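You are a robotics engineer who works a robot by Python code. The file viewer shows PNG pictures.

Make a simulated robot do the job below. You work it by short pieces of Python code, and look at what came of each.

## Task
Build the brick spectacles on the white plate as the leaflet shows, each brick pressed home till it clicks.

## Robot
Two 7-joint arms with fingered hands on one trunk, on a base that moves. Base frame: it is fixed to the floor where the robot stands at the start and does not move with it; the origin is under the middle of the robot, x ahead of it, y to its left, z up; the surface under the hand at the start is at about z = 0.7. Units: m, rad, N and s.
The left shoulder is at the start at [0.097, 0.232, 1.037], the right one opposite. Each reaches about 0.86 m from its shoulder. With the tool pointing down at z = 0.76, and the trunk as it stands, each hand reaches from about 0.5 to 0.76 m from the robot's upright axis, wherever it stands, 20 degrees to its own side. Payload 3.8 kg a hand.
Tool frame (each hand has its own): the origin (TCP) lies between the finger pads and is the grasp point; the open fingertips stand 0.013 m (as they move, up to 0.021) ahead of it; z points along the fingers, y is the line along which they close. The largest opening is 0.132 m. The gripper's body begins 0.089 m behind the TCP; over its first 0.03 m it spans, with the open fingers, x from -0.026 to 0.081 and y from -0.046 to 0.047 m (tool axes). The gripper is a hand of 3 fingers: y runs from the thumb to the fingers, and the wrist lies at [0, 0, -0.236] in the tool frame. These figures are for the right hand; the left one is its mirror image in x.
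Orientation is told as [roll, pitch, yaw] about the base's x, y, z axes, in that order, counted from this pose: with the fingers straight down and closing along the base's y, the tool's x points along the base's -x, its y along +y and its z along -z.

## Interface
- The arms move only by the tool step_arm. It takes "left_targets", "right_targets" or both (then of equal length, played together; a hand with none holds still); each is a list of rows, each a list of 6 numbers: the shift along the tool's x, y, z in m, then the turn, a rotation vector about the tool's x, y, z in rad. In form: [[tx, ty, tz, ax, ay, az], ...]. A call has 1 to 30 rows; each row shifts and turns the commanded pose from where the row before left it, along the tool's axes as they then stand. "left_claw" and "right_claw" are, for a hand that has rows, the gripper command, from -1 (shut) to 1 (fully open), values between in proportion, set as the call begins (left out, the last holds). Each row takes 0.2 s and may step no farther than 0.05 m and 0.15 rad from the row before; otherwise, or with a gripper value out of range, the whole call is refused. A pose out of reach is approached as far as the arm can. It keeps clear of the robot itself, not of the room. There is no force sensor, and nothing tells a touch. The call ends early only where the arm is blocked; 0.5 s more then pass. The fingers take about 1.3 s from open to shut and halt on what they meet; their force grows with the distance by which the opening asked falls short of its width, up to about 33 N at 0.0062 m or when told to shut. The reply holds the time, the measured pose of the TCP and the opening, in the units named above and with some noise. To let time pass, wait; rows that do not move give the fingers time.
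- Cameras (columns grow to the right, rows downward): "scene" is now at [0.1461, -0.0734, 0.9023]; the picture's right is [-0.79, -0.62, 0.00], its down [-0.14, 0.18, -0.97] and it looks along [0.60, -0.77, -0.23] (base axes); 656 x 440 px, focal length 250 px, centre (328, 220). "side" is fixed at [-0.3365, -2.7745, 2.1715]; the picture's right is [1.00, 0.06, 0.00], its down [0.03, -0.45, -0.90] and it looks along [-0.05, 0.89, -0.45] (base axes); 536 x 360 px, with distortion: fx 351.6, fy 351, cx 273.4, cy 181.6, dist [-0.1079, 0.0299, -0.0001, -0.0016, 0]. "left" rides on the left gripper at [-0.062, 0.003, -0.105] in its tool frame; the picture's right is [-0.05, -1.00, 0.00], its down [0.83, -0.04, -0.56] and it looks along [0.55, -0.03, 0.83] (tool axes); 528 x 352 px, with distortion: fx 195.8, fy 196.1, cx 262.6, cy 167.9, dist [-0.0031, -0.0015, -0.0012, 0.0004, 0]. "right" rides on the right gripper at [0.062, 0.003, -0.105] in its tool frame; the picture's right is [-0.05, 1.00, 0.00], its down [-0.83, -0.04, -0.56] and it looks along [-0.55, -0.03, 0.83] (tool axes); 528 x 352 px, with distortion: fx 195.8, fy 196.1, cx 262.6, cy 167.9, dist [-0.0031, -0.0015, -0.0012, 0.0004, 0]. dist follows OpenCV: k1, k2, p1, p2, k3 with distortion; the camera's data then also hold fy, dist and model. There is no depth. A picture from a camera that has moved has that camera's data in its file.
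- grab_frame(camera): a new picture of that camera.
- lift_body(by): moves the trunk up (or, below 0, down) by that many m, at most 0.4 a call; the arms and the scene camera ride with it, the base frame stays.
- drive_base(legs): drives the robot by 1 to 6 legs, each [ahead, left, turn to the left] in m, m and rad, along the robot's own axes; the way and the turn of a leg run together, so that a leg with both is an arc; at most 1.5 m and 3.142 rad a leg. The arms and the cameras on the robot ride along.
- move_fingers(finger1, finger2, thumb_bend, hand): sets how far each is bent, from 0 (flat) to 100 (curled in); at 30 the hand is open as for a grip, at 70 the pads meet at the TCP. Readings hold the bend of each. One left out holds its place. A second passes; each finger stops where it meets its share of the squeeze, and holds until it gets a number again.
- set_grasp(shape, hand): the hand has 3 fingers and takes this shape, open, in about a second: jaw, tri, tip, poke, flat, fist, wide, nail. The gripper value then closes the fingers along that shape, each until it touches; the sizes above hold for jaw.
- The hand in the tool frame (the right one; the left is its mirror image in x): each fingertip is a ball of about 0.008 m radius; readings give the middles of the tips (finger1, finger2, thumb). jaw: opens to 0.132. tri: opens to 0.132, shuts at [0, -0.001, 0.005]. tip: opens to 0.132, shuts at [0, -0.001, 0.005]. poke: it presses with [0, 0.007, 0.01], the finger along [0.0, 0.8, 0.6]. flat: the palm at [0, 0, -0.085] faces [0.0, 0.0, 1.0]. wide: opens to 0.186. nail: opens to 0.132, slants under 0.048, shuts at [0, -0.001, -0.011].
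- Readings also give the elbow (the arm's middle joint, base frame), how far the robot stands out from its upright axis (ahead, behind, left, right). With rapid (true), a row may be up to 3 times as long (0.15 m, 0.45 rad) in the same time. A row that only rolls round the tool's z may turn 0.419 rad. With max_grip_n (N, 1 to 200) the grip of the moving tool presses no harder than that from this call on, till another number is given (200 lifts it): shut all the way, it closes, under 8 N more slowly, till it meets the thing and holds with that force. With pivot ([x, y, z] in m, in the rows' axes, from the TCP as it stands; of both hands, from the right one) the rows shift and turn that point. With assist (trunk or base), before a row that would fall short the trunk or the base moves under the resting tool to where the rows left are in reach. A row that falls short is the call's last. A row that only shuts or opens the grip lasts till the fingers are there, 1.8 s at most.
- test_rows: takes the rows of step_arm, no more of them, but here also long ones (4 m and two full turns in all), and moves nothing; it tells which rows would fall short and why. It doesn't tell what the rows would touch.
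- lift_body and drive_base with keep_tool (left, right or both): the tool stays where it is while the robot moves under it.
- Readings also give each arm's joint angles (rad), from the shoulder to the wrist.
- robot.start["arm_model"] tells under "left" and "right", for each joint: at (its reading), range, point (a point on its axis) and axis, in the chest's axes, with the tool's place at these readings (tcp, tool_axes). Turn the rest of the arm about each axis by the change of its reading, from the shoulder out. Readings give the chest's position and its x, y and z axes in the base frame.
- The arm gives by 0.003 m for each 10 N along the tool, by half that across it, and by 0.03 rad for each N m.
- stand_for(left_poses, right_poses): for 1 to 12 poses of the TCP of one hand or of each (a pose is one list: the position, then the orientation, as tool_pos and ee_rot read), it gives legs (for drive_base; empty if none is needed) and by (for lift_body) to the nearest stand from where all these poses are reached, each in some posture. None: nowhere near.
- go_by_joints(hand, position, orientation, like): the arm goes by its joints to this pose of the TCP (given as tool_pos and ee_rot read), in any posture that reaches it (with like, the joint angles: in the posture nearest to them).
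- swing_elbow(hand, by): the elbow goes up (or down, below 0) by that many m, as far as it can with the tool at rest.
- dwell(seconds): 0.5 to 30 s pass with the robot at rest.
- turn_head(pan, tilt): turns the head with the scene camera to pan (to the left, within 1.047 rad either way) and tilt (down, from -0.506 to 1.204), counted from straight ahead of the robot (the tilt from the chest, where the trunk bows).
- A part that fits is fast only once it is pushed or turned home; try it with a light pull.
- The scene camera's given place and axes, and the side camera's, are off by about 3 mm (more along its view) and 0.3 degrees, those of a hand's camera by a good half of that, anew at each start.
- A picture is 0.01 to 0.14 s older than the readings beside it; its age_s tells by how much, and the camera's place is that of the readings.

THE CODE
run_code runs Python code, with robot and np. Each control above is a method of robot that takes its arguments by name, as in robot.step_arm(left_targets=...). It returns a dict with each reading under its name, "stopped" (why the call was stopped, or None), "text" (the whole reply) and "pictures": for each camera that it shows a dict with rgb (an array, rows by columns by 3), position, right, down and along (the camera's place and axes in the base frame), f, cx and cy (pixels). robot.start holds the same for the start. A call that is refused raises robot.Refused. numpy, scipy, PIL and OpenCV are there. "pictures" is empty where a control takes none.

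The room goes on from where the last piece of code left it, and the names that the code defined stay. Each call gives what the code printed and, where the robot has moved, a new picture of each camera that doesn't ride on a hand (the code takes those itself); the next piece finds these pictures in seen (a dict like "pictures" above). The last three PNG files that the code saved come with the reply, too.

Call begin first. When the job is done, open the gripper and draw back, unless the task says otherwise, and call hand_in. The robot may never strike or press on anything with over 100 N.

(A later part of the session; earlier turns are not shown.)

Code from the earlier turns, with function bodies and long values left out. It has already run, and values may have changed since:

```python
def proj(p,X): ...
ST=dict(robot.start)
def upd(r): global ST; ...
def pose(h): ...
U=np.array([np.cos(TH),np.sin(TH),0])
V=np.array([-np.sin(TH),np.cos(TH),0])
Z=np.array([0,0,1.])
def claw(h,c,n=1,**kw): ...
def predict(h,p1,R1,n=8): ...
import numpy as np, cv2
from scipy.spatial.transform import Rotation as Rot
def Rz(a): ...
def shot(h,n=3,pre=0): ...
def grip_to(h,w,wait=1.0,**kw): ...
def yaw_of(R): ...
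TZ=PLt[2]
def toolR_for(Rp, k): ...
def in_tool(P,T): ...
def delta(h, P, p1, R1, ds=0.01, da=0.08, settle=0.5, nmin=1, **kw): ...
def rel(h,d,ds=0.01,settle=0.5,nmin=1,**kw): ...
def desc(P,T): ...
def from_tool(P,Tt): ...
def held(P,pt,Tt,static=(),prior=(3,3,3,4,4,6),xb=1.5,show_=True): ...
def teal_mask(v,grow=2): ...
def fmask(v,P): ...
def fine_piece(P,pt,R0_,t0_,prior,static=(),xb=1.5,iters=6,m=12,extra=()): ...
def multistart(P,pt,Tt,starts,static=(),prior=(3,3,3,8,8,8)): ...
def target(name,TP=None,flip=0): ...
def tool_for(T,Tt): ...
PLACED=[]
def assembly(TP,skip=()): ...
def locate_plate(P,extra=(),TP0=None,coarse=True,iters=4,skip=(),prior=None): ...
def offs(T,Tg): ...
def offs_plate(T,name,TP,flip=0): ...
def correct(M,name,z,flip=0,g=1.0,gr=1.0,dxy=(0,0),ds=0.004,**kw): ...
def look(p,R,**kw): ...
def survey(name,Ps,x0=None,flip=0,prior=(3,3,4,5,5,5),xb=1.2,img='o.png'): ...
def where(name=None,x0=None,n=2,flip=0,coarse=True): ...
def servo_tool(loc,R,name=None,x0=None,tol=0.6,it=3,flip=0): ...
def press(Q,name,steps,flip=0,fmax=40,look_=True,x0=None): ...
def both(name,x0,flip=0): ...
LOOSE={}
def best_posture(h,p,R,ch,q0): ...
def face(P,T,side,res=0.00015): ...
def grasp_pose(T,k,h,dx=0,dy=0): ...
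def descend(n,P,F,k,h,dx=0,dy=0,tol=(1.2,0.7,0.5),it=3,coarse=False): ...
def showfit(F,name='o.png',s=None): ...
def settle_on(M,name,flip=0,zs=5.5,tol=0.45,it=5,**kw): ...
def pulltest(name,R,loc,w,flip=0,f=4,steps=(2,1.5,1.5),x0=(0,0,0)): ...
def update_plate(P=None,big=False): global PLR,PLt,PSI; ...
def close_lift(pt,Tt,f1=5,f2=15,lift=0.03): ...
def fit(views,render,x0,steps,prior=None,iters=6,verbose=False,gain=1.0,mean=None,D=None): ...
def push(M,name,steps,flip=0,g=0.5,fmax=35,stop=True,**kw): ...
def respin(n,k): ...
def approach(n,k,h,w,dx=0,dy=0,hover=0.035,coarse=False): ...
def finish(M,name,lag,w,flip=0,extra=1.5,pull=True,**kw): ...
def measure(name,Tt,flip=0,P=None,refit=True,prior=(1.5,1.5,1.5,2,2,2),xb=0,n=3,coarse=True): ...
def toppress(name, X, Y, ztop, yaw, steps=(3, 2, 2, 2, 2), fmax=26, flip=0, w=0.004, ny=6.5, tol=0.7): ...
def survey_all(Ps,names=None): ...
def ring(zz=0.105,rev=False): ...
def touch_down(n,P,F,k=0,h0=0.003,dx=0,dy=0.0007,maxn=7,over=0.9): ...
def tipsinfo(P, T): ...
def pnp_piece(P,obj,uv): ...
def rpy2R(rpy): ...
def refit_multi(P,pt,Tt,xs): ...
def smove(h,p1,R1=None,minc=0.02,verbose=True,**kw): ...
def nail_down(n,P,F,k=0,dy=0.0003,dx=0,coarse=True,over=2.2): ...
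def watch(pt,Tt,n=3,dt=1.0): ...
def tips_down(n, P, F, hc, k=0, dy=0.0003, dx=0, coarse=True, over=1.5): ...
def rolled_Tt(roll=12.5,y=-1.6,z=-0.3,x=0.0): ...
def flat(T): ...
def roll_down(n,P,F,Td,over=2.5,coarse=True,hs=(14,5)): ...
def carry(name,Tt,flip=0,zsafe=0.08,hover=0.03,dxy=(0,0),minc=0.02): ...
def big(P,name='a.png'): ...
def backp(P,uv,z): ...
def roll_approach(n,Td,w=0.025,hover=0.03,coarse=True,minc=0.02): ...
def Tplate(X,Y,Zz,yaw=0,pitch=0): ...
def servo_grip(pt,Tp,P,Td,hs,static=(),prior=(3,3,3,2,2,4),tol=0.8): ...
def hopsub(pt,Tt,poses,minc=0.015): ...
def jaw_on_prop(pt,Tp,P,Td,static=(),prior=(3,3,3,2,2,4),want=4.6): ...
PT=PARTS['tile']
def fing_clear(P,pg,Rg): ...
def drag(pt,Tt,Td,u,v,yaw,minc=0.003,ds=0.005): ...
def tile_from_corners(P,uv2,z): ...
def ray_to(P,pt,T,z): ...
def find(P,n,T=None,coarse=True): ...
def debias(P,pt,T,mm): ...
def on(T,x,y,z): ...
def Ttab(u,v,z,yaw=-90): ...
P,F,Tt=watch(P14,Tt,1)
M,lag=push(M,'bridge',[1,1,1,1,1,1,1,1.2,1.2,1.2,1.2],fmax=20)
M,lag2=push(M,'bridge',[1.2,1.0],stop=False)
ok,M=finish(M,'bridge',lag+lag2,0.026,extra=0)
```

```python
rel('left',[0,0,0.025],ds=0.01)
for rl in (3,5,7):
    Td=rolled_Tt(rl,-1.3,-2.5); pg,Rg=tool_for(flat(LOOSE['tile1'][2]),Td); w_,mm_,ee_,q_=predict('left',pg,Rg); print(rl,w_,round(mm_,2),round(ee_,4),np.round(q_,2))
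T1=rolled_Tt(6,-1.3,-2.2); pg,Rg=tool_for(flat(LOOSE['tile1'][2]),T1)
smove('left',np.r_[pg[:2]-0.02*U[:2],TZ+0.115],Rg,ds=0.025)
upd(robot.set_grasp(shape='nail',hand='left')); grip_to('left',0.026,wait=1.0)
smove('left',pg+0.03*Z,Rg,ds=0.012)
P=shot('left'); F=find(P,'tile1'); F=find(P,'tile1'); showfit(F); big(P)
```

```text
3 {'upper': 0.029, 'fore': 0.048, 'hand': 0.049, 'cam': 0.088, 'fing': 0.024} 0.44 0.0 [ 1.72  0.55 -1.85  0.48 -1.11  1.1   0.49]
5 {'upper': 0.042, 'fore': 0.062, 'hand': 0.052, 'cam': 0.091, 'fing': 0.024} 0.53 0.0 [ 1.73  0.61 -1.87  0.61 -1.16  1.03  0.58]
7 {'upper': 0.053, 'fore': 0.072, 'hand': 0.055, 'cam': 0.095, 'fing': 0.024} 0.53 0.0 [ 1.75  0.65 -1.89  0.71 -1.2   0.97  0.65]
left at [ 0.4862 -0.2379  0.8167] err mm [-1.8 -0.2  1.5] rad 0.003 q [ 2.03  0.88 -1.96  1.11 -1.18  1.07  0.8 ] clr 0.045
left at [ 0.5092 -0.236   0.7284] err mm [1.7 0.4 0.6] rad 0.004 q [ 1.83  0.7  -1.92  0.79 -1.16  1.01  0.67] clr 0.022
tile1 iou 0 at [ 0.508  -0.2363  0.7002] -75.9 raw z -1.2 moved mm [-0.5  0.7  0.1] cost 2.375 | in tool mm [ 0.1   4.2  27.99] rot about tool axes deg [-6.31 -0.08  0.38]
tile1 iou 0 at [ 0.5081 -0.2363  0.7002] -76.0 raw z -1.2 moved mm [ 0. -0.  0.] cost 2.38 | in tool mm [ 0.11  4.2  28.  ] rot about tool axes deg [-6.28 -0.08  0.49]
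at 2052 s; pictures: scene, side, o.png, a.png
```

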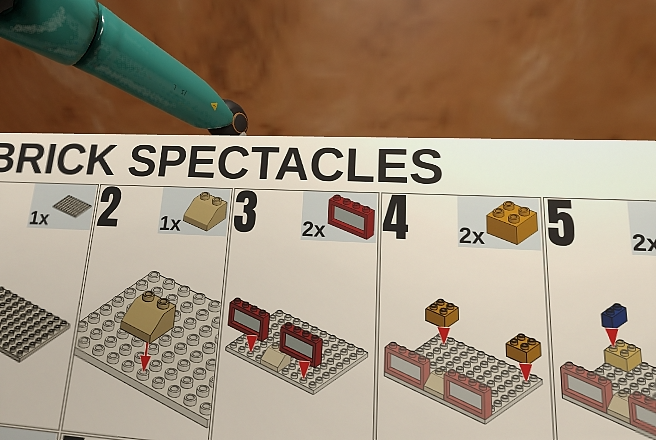

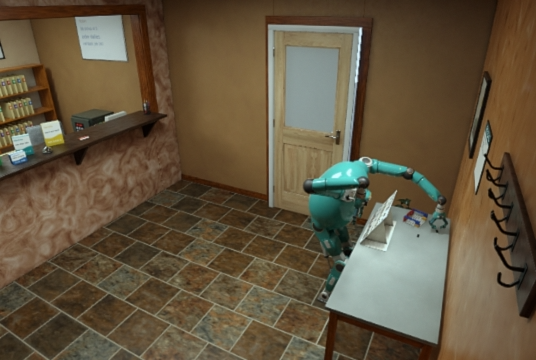

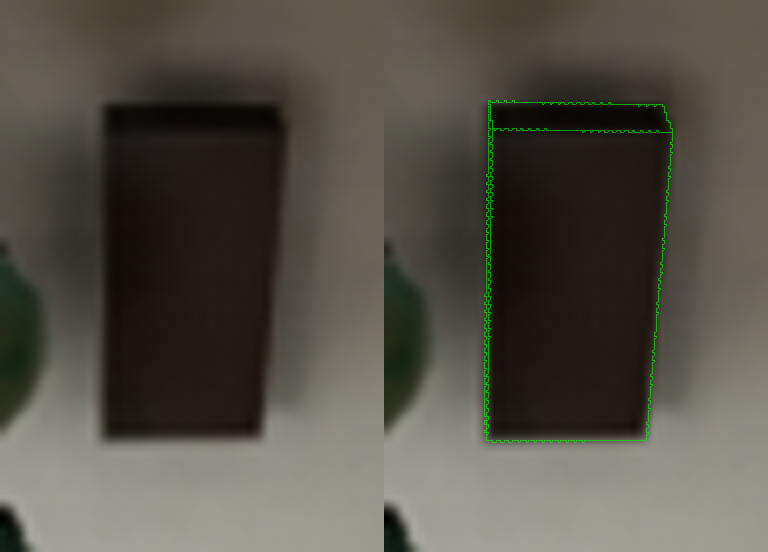

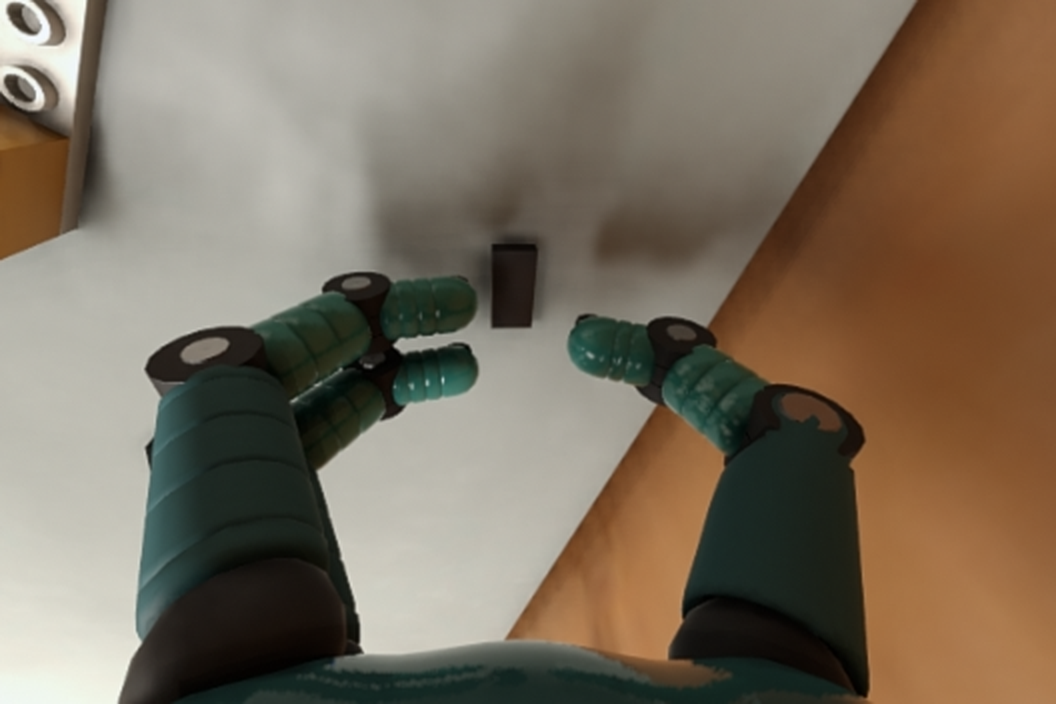

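```python
P,F=roll_down('tile1',P,F,T1,over=1.2,hs=(12,5))
Tt=in_tool(P,F['T'])
claw('left',-1,max_grip_n=4); claw('left',-1,max_grip_n=15); upd(robot.dwell(seconds=0.7))
P,F,Tt=watch(PT,Tt,1); showfit(F,'o1.png')
rel('left',[0,0,0.008],ds=0.004,settle=0)
P,F,Tt=watch(PT,Tt,3,1.0)
```

```text
tile1 iou 0 at [ 0.5074 -0.2365  0.7002] -75.9 raw z -0.1 moved mm [-0.7  0.1  0. ] cost 2.314 | in tool mm [-0.17 -0.39 10.08] rot about tool axes deg [-6.    0.04 -0.06]
tile1 iou 0 at [ 0.5087 -0.2348  0.7002] -75.8 raw z -2.2 moved mm [1.9 1.  0. ] cost 2.158 | in tool mm [-1.07 -0.1   1.  ] rot about tool axes deg [-5.96 -0.03 -0.16]
tile1 iou 0 at [ 0.5084 -0.2358  0.7002] -75.7 raw z -1.3 moved mm [-0.7 -0.8  0. ] cost 2.165 | in tool mm [ 0.79 -0.8   3.76] rot about tool axes deg [-5.91 -0.02 -0.28]
tile1 iou 0 at [ 0.5098 -0.2371  0.7002] -75.7 raw z -0.4 moved mm [ 0.8 -1.7  0. ] cost 2.361 | in tool mm [ 0.76 -1.11  2.04] rot about tool axes deg [-5.99 -0.02 -0.3 ]
   over goal [-0.1  0.8  4.2] w 0.0261 [[-13.3, -24.0, 11.0], [10.7, -23.6, 10.4], [-1.5, 19.4, 15.3]]
tile1 iou 0 at [ 0.5089 -0.2363  0.7002] -75.7 raw z -1.3 moved mm [-0.5  1.1  0. ] cost 2.211 | in tool mm [-0.06 -1.22 -1.26] rot about tool axes deg [-5.95  0.05 -0.29]
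   over goal [-0.  -0.1  0.9] w 0.0261 [[-12.4, -23.8, 7.7], [11.6, -23.3, 7.1], [-0.6, 19.7, 11.9]]
tile1 iou 0 at [ 0.5094 -0.2359  0.7002] -75.7 raw z -0.3 moved mm [0.6 0.1 0. ] cost 2.189 | in tool mm [ 0.67 -1.28 -0.62] rot about tool axes deg [-5.93  0.02 -0.33]
   over goal [-0.   0.7  1.6] w 0.0254 [[-12.4, -23.5, 7.7], [11.5, -23.3, 7.7], [-1.4, 19.5, 12.6]]
in tool mm [ 0.23 -0.9  -1.4 ] rot about tool axes deg [-6.26  0.18 -0.95] sd [0.43 0.14 0.59 0.8  0.54 0.6 ] cost 2.06
  t 2071.7 w 0.0107 [[-12.2, -13.5, 8.8], [12.0, -14.3, 8.1], [0.1, 12.6, 12.1]] z 0.1
in tool mm [-0.41 -0.53 -0.78] rot about tool axes deg [-10.57  -1.18  -3.04] sd [0.64 0.27 0.84 0.73 1.07 0.68] cost 2.089
  t 2073.8 w 0.0074 [[-13.0, -13.1, 7.4], [11.8, -14.2, 8.4], [1.2, 11.9, 11.9]] z 6.1
in tool mm [-1.13 -0.69 -1.77] rot about tool axes deg [-13.27  -2.09  -1.47] sd [0.66 0.25 0.91 1.42 1.38 1.1 ] cost 2.155
  t 2075.8 w 0.0072 [[-12.1, -13.7, 5.6], [12.8, -14.2, 7.0], [1.4, 11.4, 11.5]] z 7.0
in tool mm [-0.56 -0.89 -0.82] rot about tool axes deg [-11.56  -1.86  -0.91] sd [0.5  0.23 0.58 0.67 0.5  0.49] cost 2.05
  t 2077.8 w 0.0068 [[-11.6, -13.7, 5.7], [12.6, -14.9, 7.3], [0.7, 11.4, 12.0]] z 6.1
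at 2078 s; pictures: scene, side, o1.png, o.png
```

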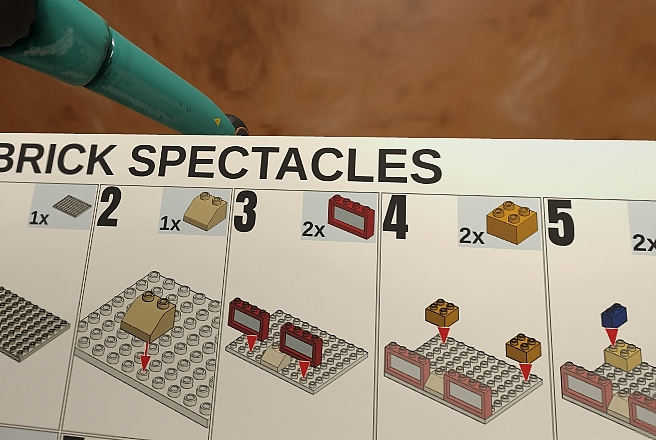

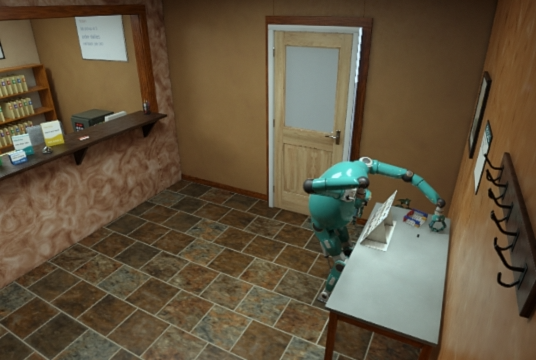

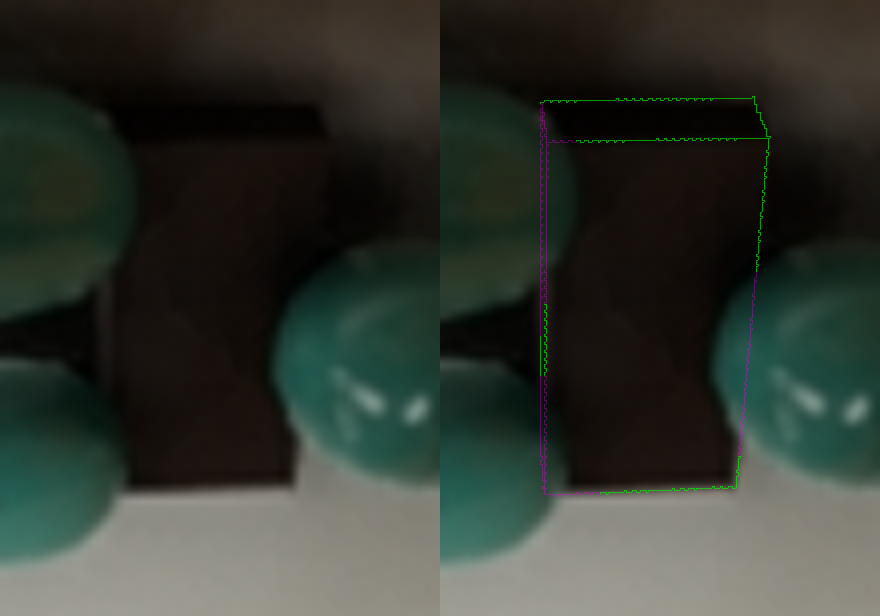

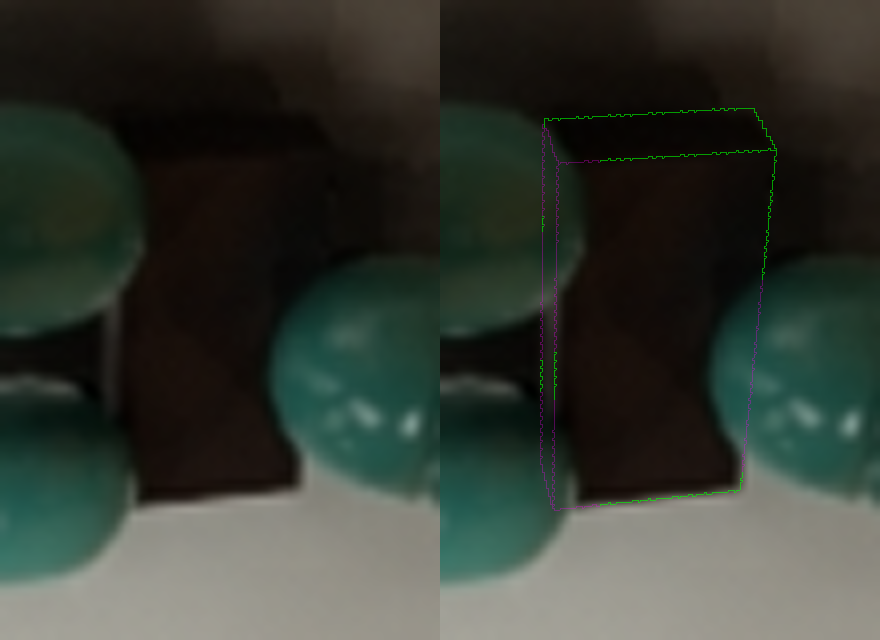

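```python
Tt_=(rolled_Tt(10.0)[0],np.array([-0.0008,-0.0009,-0.0016]))
smove('left',*tool_for(Ttab(0.45,-0.32,6,-80),Tt_),ds=0.01,verbose=False,minc=0.015)
smove('left',*tool_for(Ttab(0.44,-0.41,6,-90),Tt_),ds=0.01,verbose=False)
smove('left',*tool_for(Ttab(0.385,-0.407,6,-90),Tt_),ds=0.008)
P,F,Tt=watch(PT,Tt,1); Fh=F
F=find(P,'tile2'); F=find(P,'tile2'); showfit(F,'o1.png'); big(P)
```

```text
left at [ 0.3825 -0.4062  0.7041] err mm [-1.1  2.3 -0.4] rad 0.005 q [ 2.06  0.59 -2.14  1.48 -1.51  0.73  1.33] clr 0.089
in tool mm [-0.22 -1.06 -0.18] rot about tool axes deg [-10.94  -0.82  -0.45] sd [0.35 0.14 0.37 0.71 1.02 0.36] cost 2.196
  t 2087.2 w 0.0067 [[-11.7, -14.0, 6.6], [12.5, -15.0, 7.8], [0.5, 11.3, 12.5]] z 4.2
tile2 iou 0 at [ 0.3853 -0.3595  0.7002] -92.2 raw z -1.5 moved mm [1.1 0.4 0. ] cost 1.947 | in tool mm [-46.69  -2.06   4.25] rot about tool axes deg [-9.81  0.13  1.95]
tile2 iou 0 at [ 0.3853 -0.3595  0.7002] -92.2 raw z -1.5 moved mm [ 0. -0.  0.] cost 1.969 | in tool mm [-46.67  -2.07   4.25] rot about tool axes deg [-9.81  0.09  1.95]
at 2087 s; pictures: scene, side, o.png, o1.png, a.png
```

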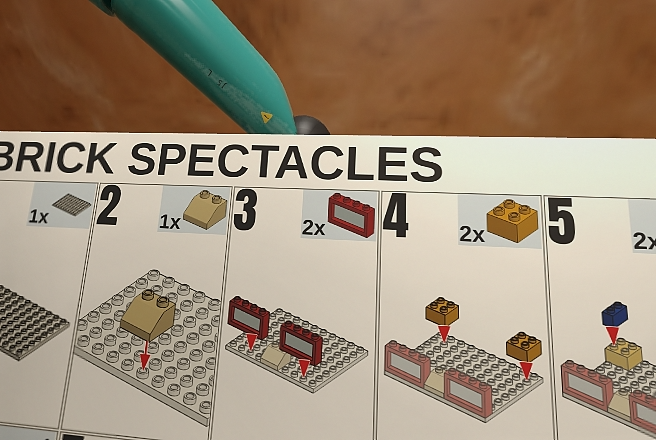

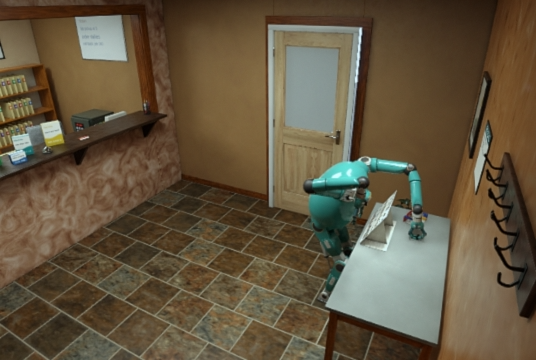

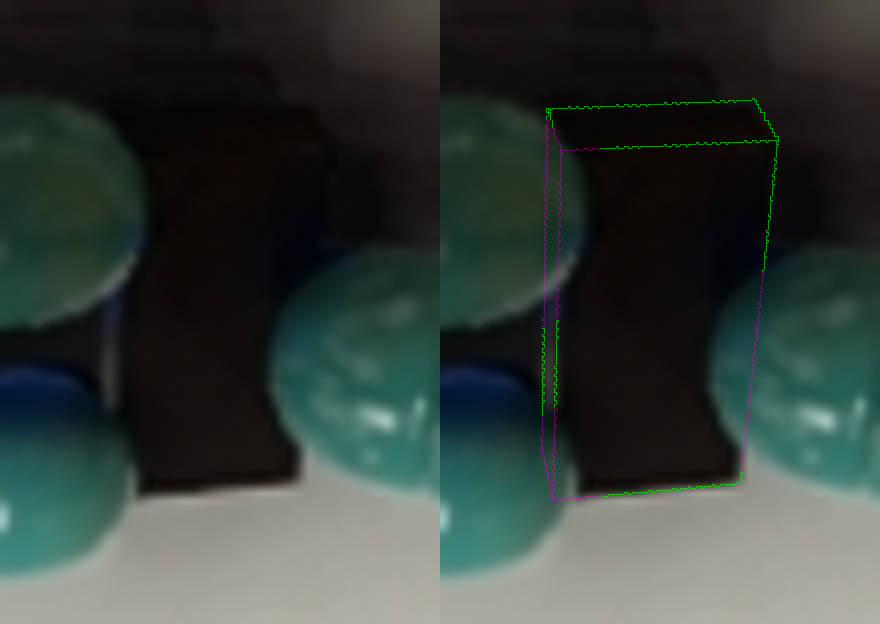

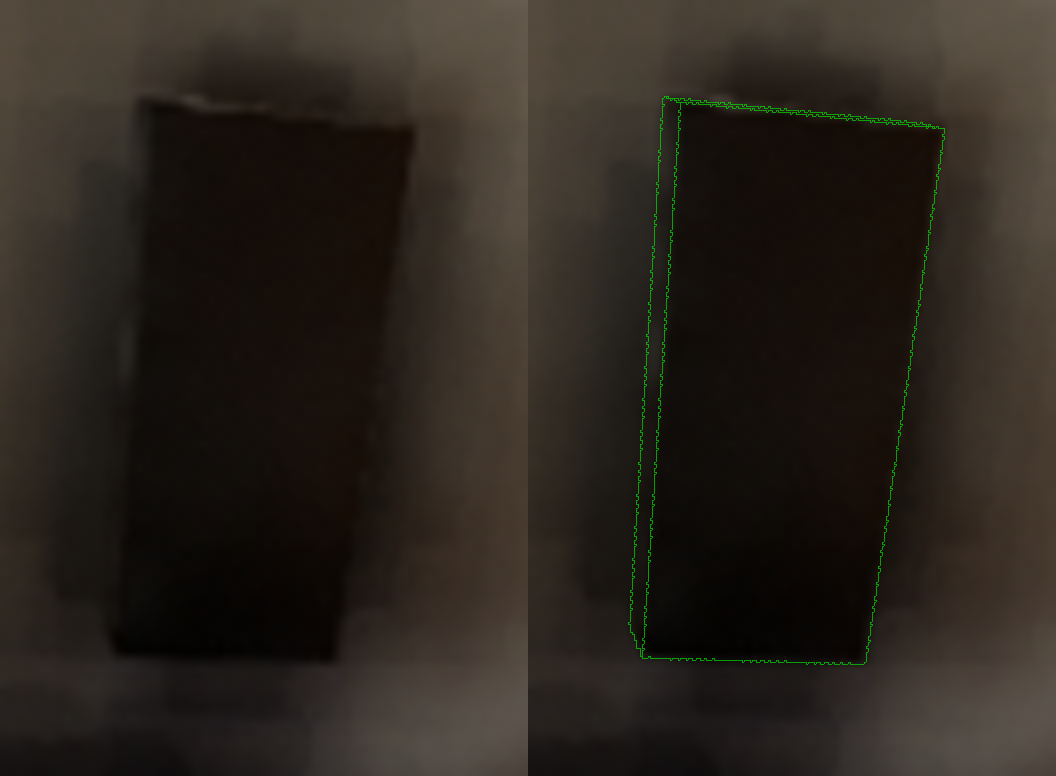

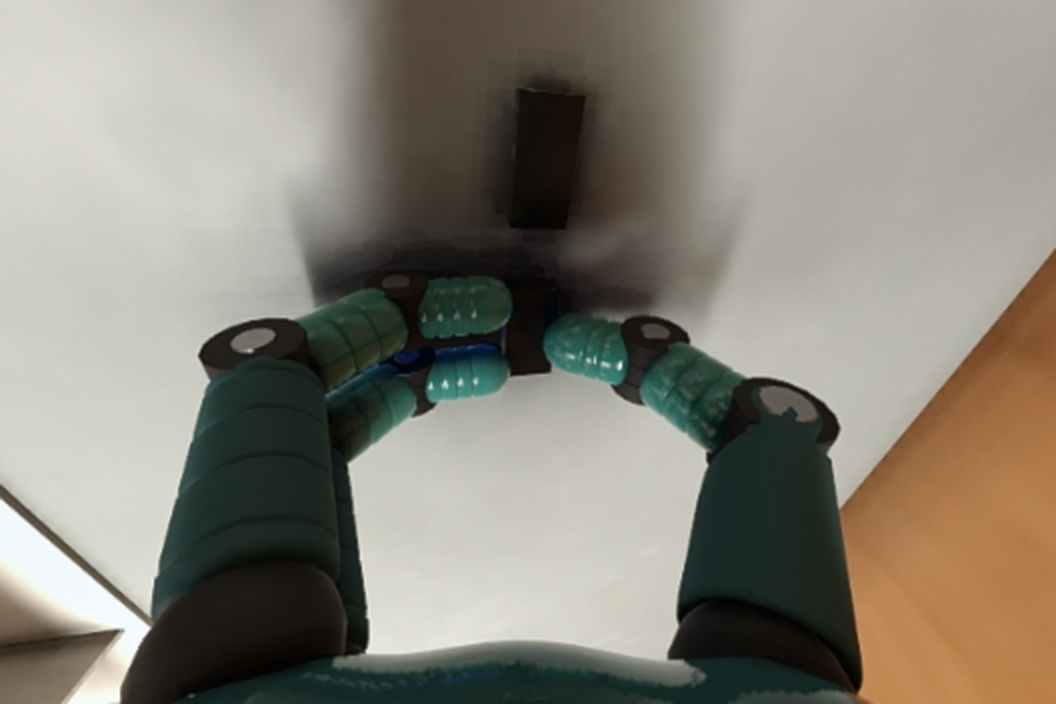

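```python
Ttile=flat(LOOSE['tile2'][2]); Tt_=(rolled_Tt(10.5)[0],np.array([-0.0008,-0.001,-0.0013]))
pg,Rg=tool_for(on(Ttile,-3.5,0,11.0),Tt_); pa,_=pose('left')
smove('left',np.r_[pa[:2],pg[2]],Rg,ds=0.004,verbose=False); smove('left',pg,Rg,ds=0.007)
pg,Rg=tool_for(on(Ttile,-3.5,0,6.6),Tt_); smove('left',pg,Rg,ds=0.0015)
pg,Rg=tool_for(on(Ttile,-3.5,0,6.6),Tt_); pa,_=pose('left'); print(np.round(Ttile[0].T@(pa-pg)*1000,1),ST['left_width'])
if pa[2]-pg[2]>0.001: rel('left',[0,0,pg[2]-pa[2]],ds=0.001)
Tp=from_tool(shot('left',1),Tt_)
grip_to('left',0.025,wait=1.0); rel('left',[0,0,0.045],ds=0.006)
upd(robot.set_grasp(shape='jaw',hand='left')); grip_to('left',0.027,wait=1.5)
TJt=rolled_Tt(-1.2,-0.8,9.5,x=0.0); Tp=(Rz(yaw_of(Tp[0])),np.r_[Tp[1][:2],TZ+0.0064])
pg,Rg=tool_for(Tp,TJt); smove('left',pg+0.02*Z,Rg,ds=0.01)
P=shot('left'); F=held(P,PT,in_tool(P,Tp),prior=(3,3,1.5,0.5,0.5,4)); Tp=ray_to(P,PT,F['T'],TZ+0.0064); print('raw z',(F['T'][1][2]-TZ)*1000,'on tile',np.round(Ttile[0].T@(Tp[1]-Ttile[1])*1000,1),np.round(Rot.from_matrix(Ttile[0].T@Tp[0]).as_rotvec(degrees=True),1)); big(P)
```

```text
left at [ 0.3846 -0.3569  0.7108] err mm [-0.2 -0.   1. ] rad 0.005 q [ 2.06  0.71 -2.18  1.57 -1.57  0.69  1.28] clr 0.089
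left at [ 0.3848 -0.3578  0.7069] err mm [-0.4 -0.9  1.5] rad 0.005 q [ 2.06  0.71 -2.18  1.56 -1.58  0.68  1.29] clr 0.088
[1.  0.1 1.5] 0.007
left at [ 0.3847 -0.3589  0.7361] err mm [-1.1 -1.5 -0. ] rad 0.004 q [ 2.02  0.71 -2.04  1.38 -1.21  0.93  0.89] clr 0.107
in tool mm [-0.95 -2.48 30.  ] rot about tool axes deg [ 1.1  -0.4   0.04] sd [0.17 0.06 0.3  0.18 0.19 0.25] cost 2.796
raw z 5.897249014898076 on tile [-1.9  1.2  6.4] [-0.3  0.4 -0.2]
at 2107 s; pictures: scene, side, o.png, a.png
```

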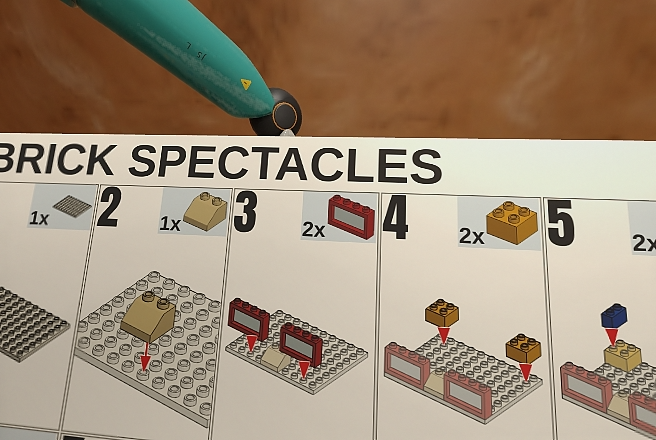

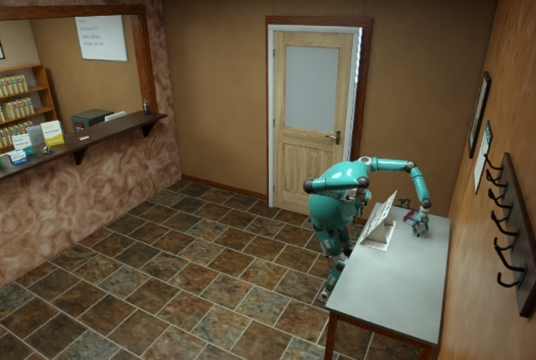

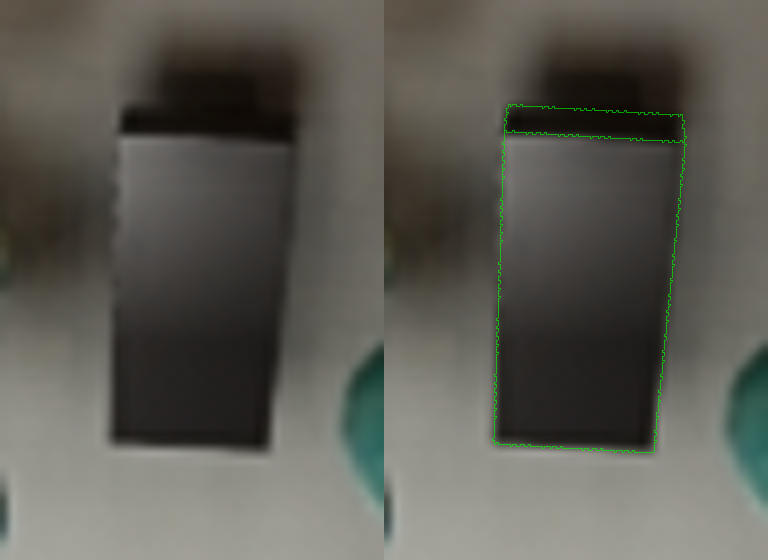

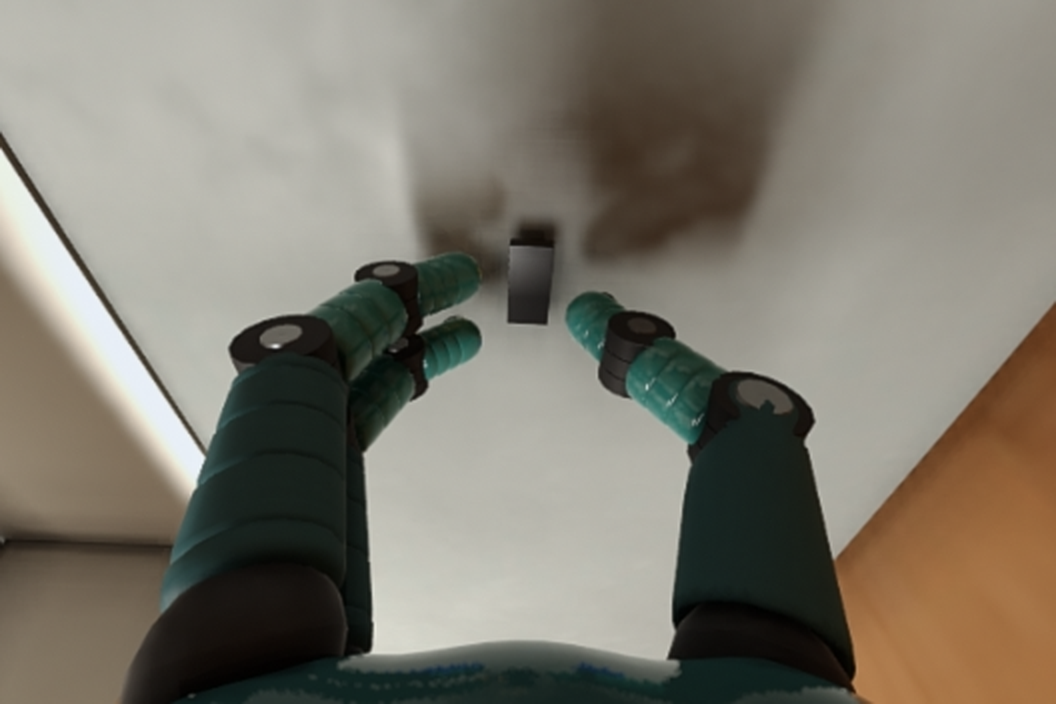

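```python
def see_tile(P,Tp,z,static=(),prior=(3,3,1.5,0.3,0.3,4)):
    T0=ray_to(P,PT,Tp,z-0.0008)
    F=fine_piece(P,PT,*T0,prior=prior,static=static,xb=1.2); F['raw']=in_tool(P,F['T']); Tn=ray_to(P,PT,F['T'],z)
    print('   raw in tool',np.round(F['raw'][1]*1000,2),'by height',np.round(in_tool(P,Tn)[1]*1000,2),'yaw',round(np.degrees(Rot.from_matrix(P['tR'].T@Tn[0]@np.diag([1,-1,-1])).as_rotvec()[2]),2),'cost',F['cost'])
    return F,(Rz(yaw_of(Tn[0])),Tn[1])
for h in (10,3,3):
    p,R=tool_for(Tp,TJt); delta('left',P,p+h*1e-3*Z,R,ds=0.005,da=0.05); P=shot('left'); F,Tp=see_tile(P,Tp,TZ+0.0064)
for s in (1.5,1.5,1.2,1.0,1.0):
    p,R=tool_for(Tp,TJt); e=p-P['tp']; e[2]=0
    rel('left',0.4*e-s*1e-3*Z); P=shot('left'); F,Tp=see_tile(P,Tp,TZ+0.0064); print('      TCP height',round((P['tp'][2]-TZ)*1000,1))
showfit(F)
```

```text
raw in tool [ 0.53 -0.43 20.98] by height [ 0.31 -0.42 20.58] yaw 0.13 cost 2.753
   raw in tool [-0.09 -1.27 12.55] by height [-0.32 -1.26 12.16] yaw 0.1 cost 2.582
   raw in tool [ 0.37 -0.84 12.61] by height [ 0.25 -0.83 12.4 ] yaw -0.26 cost 2.668
   raw in tool [ 0.61 -0.74 11.56] by height [ 0.09 -0.72 10.67] yaw -0.41 cost 2.646
      TCP height 17.1
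   raw in tool [ 0.52 -0.55 10.06] by height [ 0.29 -0.54  9.68] yaw -0.41 cost 2.613
      TCP height 16.1
   raw in tool [ 0.6  -0.52  9.17] by height [ 0.32 -0.51  8.71] yaw -0.26 cost 2.654
      TCP height 15.1
   raw in tool [ 0.64 -0.46  9.  ] by height [ 0.34 -0.44  8.51] yaw -0.35 cost 2.621
      TCP height 14.9
   raw in tool [ 0.61 -0.28  8.62] by height [ 0.42 -0.27  8.32] yaw -0.35 cost 2.521
      TCP height 14.7
at 2128 s; pictures: scene, side, o.png
```

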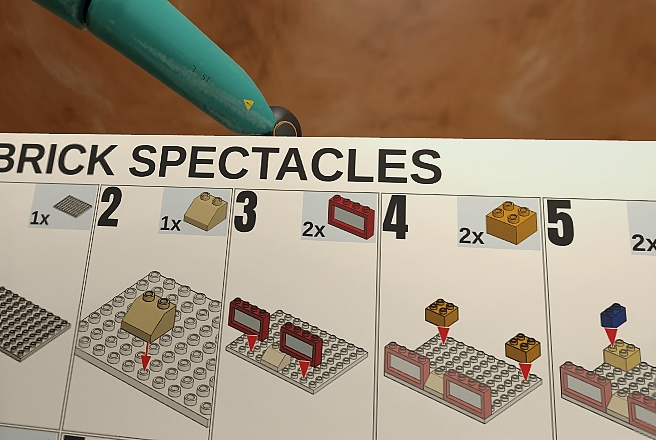

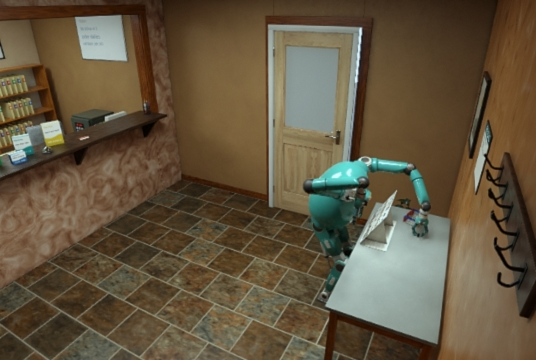

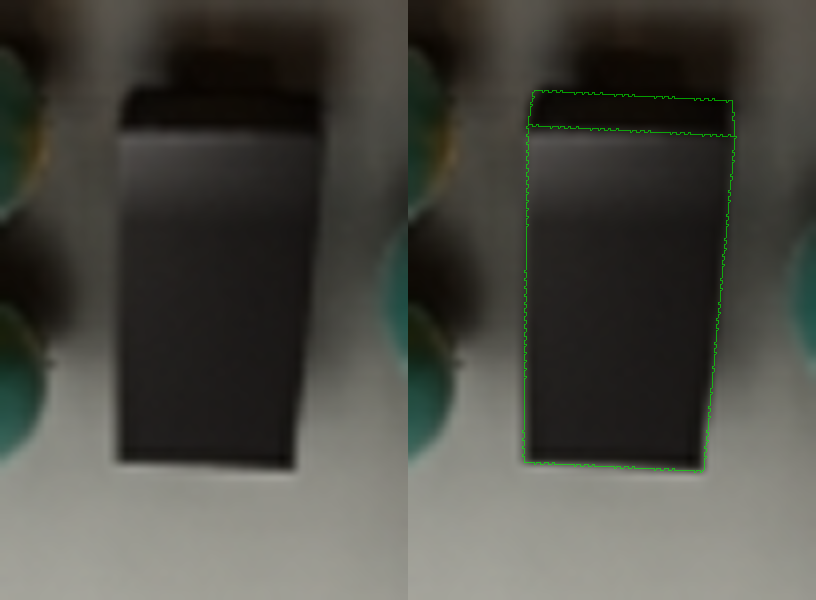

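```python
rel('left',[0,0,0.0028],ds=0.001); P=shot('left'); F,Tp=see_tile(P,Tp,TZ+0.0064)
if F['raw'][1][2]<0.0092:
    rel('left',[0,0,0.0098-F['raw'][1][2]],ds=0.001); P=shot('left'); F,Tp=see_tile(P,Tp,TZ+0.0064)
Tt=F['raw']
assert Tt[1][2]<0.0108
claw('left',-1,max_grip_n=6); claw('left',-1,max_grip_n=15); upd(robot.dwell(seconds=0.7))
P,F,Tt=watch(PT,Tt,1)
rel('left',[0,0,0.005],ds=0.002,settle=1.5)
P,F,Tt=watch(PT,Tt,1)
rel('left',[0,0,0.008],ds=0.003); rel('left',-0.022*U,ds=0.005)
P,F,Tt=watch(PT,Tt,1); big(P)
```

```text
raw in tool [ 0.69 -1.39 10.45] by height [ 0.93 -1.4  10.86] yaw -0.55 cost 2.516
in tool mm [ 0.82 -1.   10.26] rot about tool axes deg [3.22 1.16 2.81] sd [0.23 0.08 0.35 0.39 0.33 0.27] cost 2.556
  t 2134.6 w 0.0131 [[-12.0, -13.4, 5.6], [11.9, -12.9, 5.4], [-0.9, 14.5, 6.7]] z 6.9
in tool mm [ 0.82 -1.05 10.31] rot about tool axes deg [2.8  0.95 3.11] sd [0.16 0.06 0.25 0.33 0.23 0.15] cost 2.494
  t 2138.0 w 0.013 [[-11.9, -13.6, 5.5], [12.0, -12.9, 5.4], [-1.0, 14.4, 6.8]] z 10.1
in tool mm [ 1.23 -1.08 10.93] rot about tool axes deg [2.99 1.51 2.85] sd [0.28 0.05 0.43 0.88 0.4  0.51] cost 2.726
  t 2142.2 w 0.013 [[-12.3, -13.5, 6.3], [11.6, -12.9, 5.9], [-1.2, 14.4, 7.4]] z 17.3
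at 2142 s; pictures: scene, side, o.png, a.png
```

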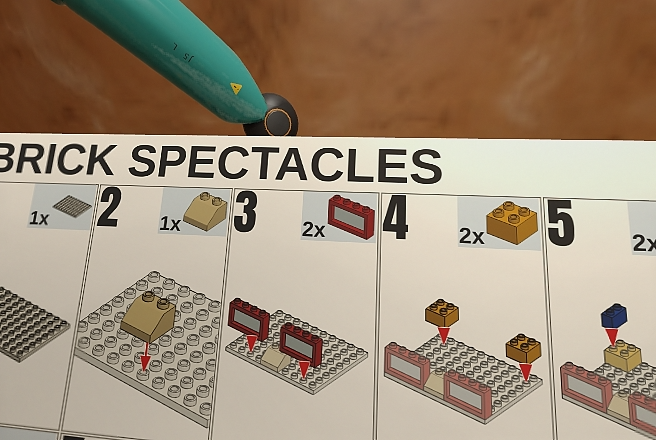

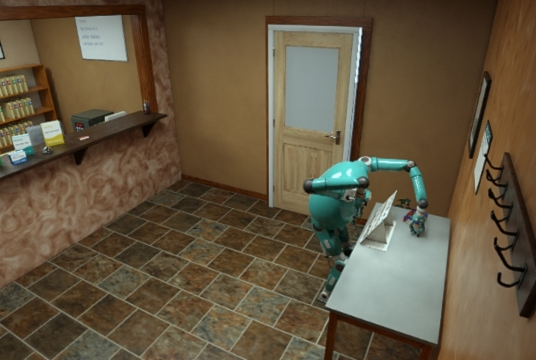

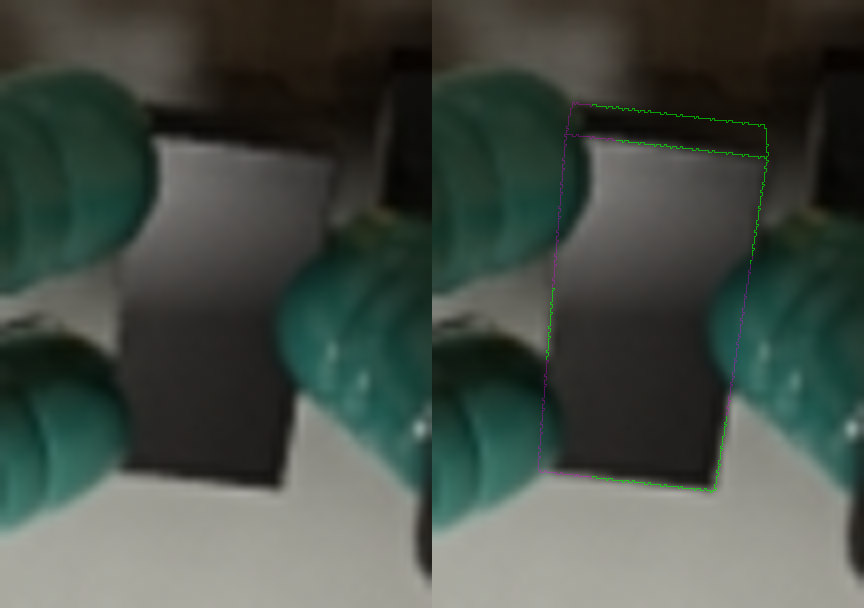

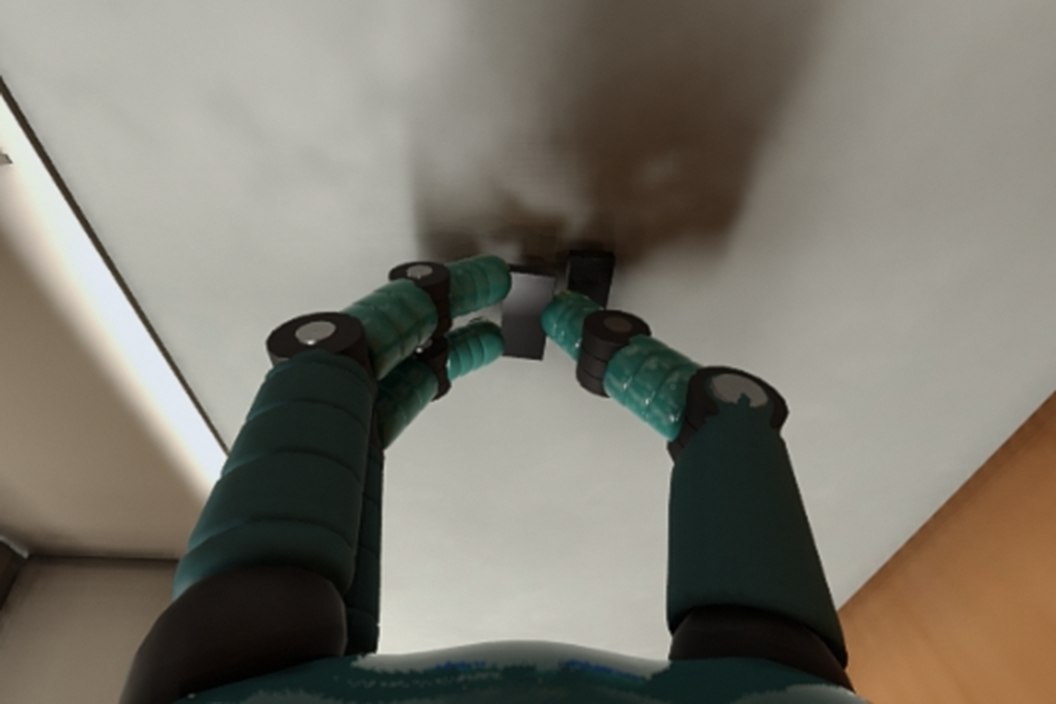

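```python
Tt_=in_tool(P,debias(P,PT,F['T'],0.8)); Tt_=(Tt_[0],Tt_[1]); print(np.round(Tt_[1]*1000,1))
pa,Ra=pose('left'); goal=on(Ttile,-2.5,0.8,6.4)[1]-Ra@Tt_[1]
smove('left',np.r_[goal[:2],pa[2]],Ra,ds=0.005,verbose=False); smove('left',goal+0.0003*Z,Ra,ds=0.003)
pa,_=pose('left')
if pa[2]-goal[2]>0.0008: rel('left',[0,0,goal[2]-pa[2]],ds=0.001)
Tp=from_tool(shot('left',1),Tt_); Tp=(Rz(yaw_of(Tp[0])),np.r_[Tp[1][:2],TZ+0.0064])
grip_to('left',0.025,wait=1.0); P=shot('left'); F,Tp=see_tile(P,Tp,TZ+0.0064)
TJt=rolled_Tt(-2.0,-0.8,8.8,x=0.0)
for i in range(4):
    p,R=tool_for(Tp,TJt); dz=F['raw'][1][2]-0.0091
    if i and dz<0.0003: break
    delta('left',P,np.r_[(P['tp']+0.6*(p-P['tp']))[:2],P['tp'][2]-min(dz,0.0015)],R if i==0 else P['tR'],ds=0.002,da=0.03); P=shot('left'); F,Tp=see_tile(P,Tp,TZ+0.0064)
Tt=F['raw']
claw('left',-1,max_grip_n=6); claw('left',-1,max_grip_n=15); upd(robot.dwell(seconds=0.7))
P,F,Tt=watch(PT,Tt,1)
rel('left',[0,0,0.005],ds=0.002,settle=1.5)
P,F,Tt=watch(PT,Tt,1)
rel('left',[0,0,0.008],ds=0.003); rel('left',-0.022*U,ds=0.005)
P,F,Tt=watch(PT,Tt,1); big(P)
```

```text
[ 0.8 -1.1 10.2]
left at [ 0.3873 -0.3564  0.7175] err mm [ 1.6 -0.9  0.3] rad 0.0 q [ 1.98  0.69 -2.03  1.34 -1.23  0.92  0.87] clr 0.104
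   raw in tool [ 0.41 -1.19 11.54] by height [ 0.06 -1.17 10.96] yaw 4.21 cost 2.707
   raw in tool [ 0.25 -1.22  9.92] by height [-0.13 -1.19  9.29] yaw 0.35 cost 2.731
   raw in tool [ 0.68 -0.25  9.21] by height [-0.07 -0.22  7.98] yaw 0.69 cost 2.76
in tool mm [ 0.79 -0.29  8.68] rot about tool axes deg [ 4.85  0.4  -0.43] sd [0.54 0.14 0.79 0.76 0.71 0.33] cost 2.657
  t 2158.9 w 0.0135 [[-12.8, -13.9, 4.3], [11.1, -13.9, 4.9], [-0.1, 14.3, 4.8]] z 5.7
in tool mm [ 1.22 -0.03  9.38] rot about tool axes deg [4.49 1.02 0.66] sd [0.27 0.06 0.42 0.55 0.4  0.13] cost 2.572
  t 2162.4 w 0.0135 [[-12.9, -13.8, 5.0], [11.0, -13.4, 5.4], [-0.7, 14.5, 5.6]] z 10.8
in tool mm [ 1.38 -0.22 10.3 ] rot about tool axes deg [1.28 0.59 1.01] sd [0.28 0.05 0.43 0.63 0.52 0.3 ] cost 2.602
  t 2166.8 w 0.011 [[-13.6, -13.7, 5.3], [10.9, -13.8, 5.6], [-2.2, 14.0, 5.8]] z 17.3
at 2167 s; pictures: scene, side, o.png, a.png
```

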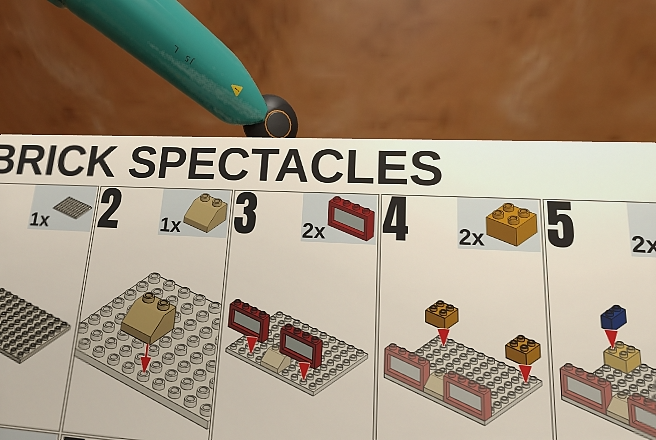

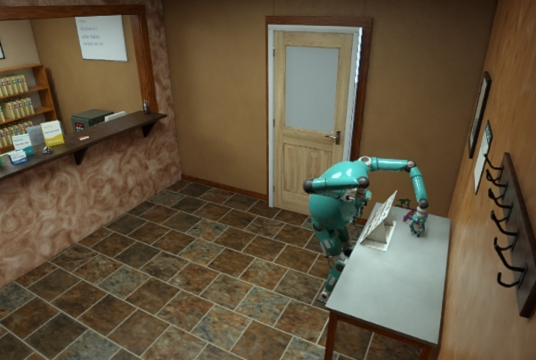

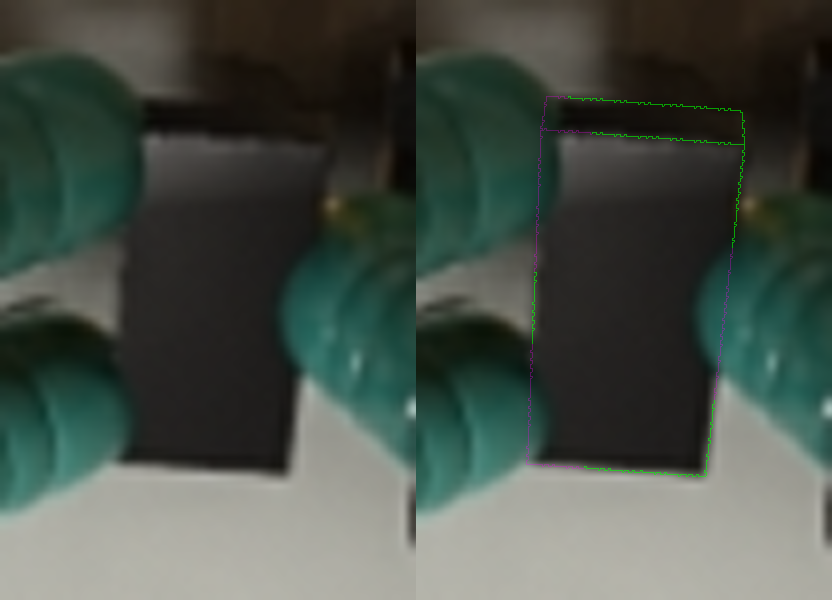

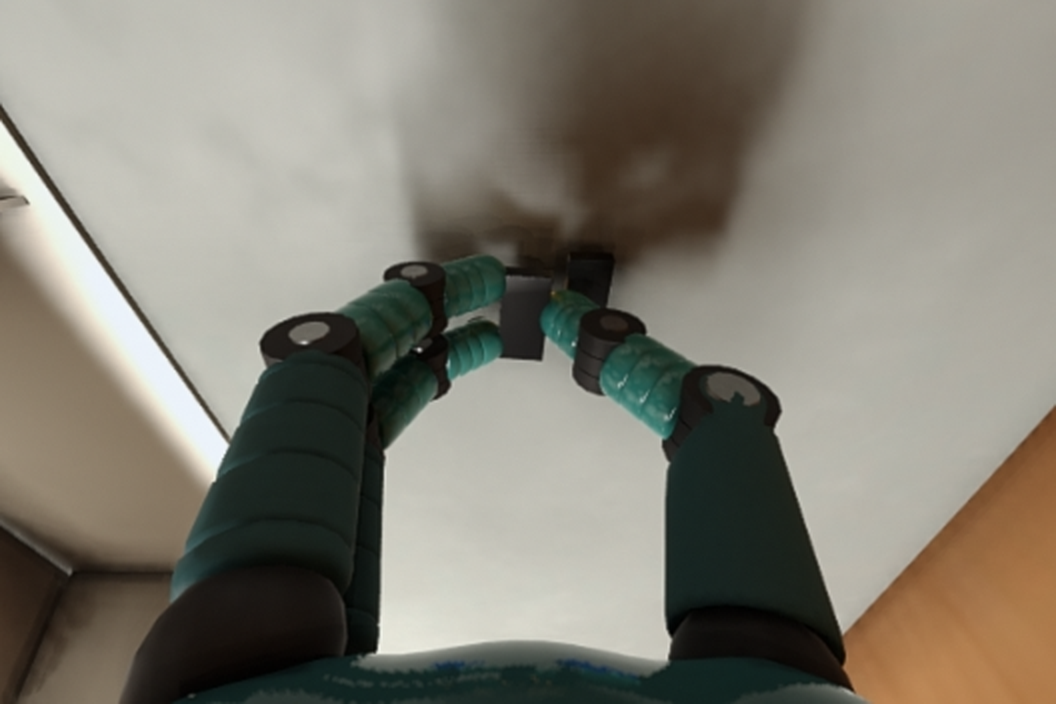

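```python
def edges_px(P,T):
    return np.round(proj(P,[on(T,x,0,6.4)[1] for x in(-15.76,15.76)])[:,1],2)
print(edges_px(P,F['T']))
for d_ in (-0.02*U,-0.03*V,0.03*V+0.005*Z,-0.005*Z):
    rel('left',d_,ds=0.015); P,F,Tt=watch(PT,Tt,1); print(edges_px(P,F['T']))
```

```text
[137.58 179.24]
in tool mm [ 1.17 -0.19  9.85] rot about tool axes deg [1.78 0.27 1.13] sd [0.39 0.08 0.58 1.01 0.53 0.39] cost 2.638
  t 2169.0 w 0.0114 [[-13.4, -13.7, 4.9], [11.1, -13.7, 5.3], [-2.0, 14.0, 5.2]] z 18.1
[137.69 179.35]
in tool mm [ 1.04 -0.16  9.69] rot about tool axes deg [1.61 0.12 1.12] sd [0.42 0.04 0.63 0.59 0.58 0.43] cost 2.485
  t 2171.6 w 0.0114 [[-13.3, -13.7, 4.7], [11.2, -13.7, 5.2], [-1.9, 14.1, 5.1]] z 19.1
[137.67 179.33]
in tool mm [ 0.83 -0.09  9.34] rot about tool axes deg [ 1.34 -0.1   1.16] sd [0.28 0.06 0.42 0.76 0.38 0.27] cost 2.544
  t 2174.1 w 0.0114 [[-13.1, -13.7, 4.2], [11.4, -13.7, 4.8], [-1.7, 14.1, 4.8]] z 22.2
[137.68 179.37]
in tool mm [ 1.28 -0.08  9.96] rot about tool axes deg [2.27 0.63 0.46] sd [0.37 0.07 0.56 0.88 0.54 0.42] cost 2.689
  t 2176.0 w 0.0114 [[-13.6, -13.4, 5.2], [10.9, -13.7, 5.5], [-1.9, 14.2, 5.2]] z 18.3
[137.62 179.43]
at 2176 s; pictures: scene, side, o.png
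```

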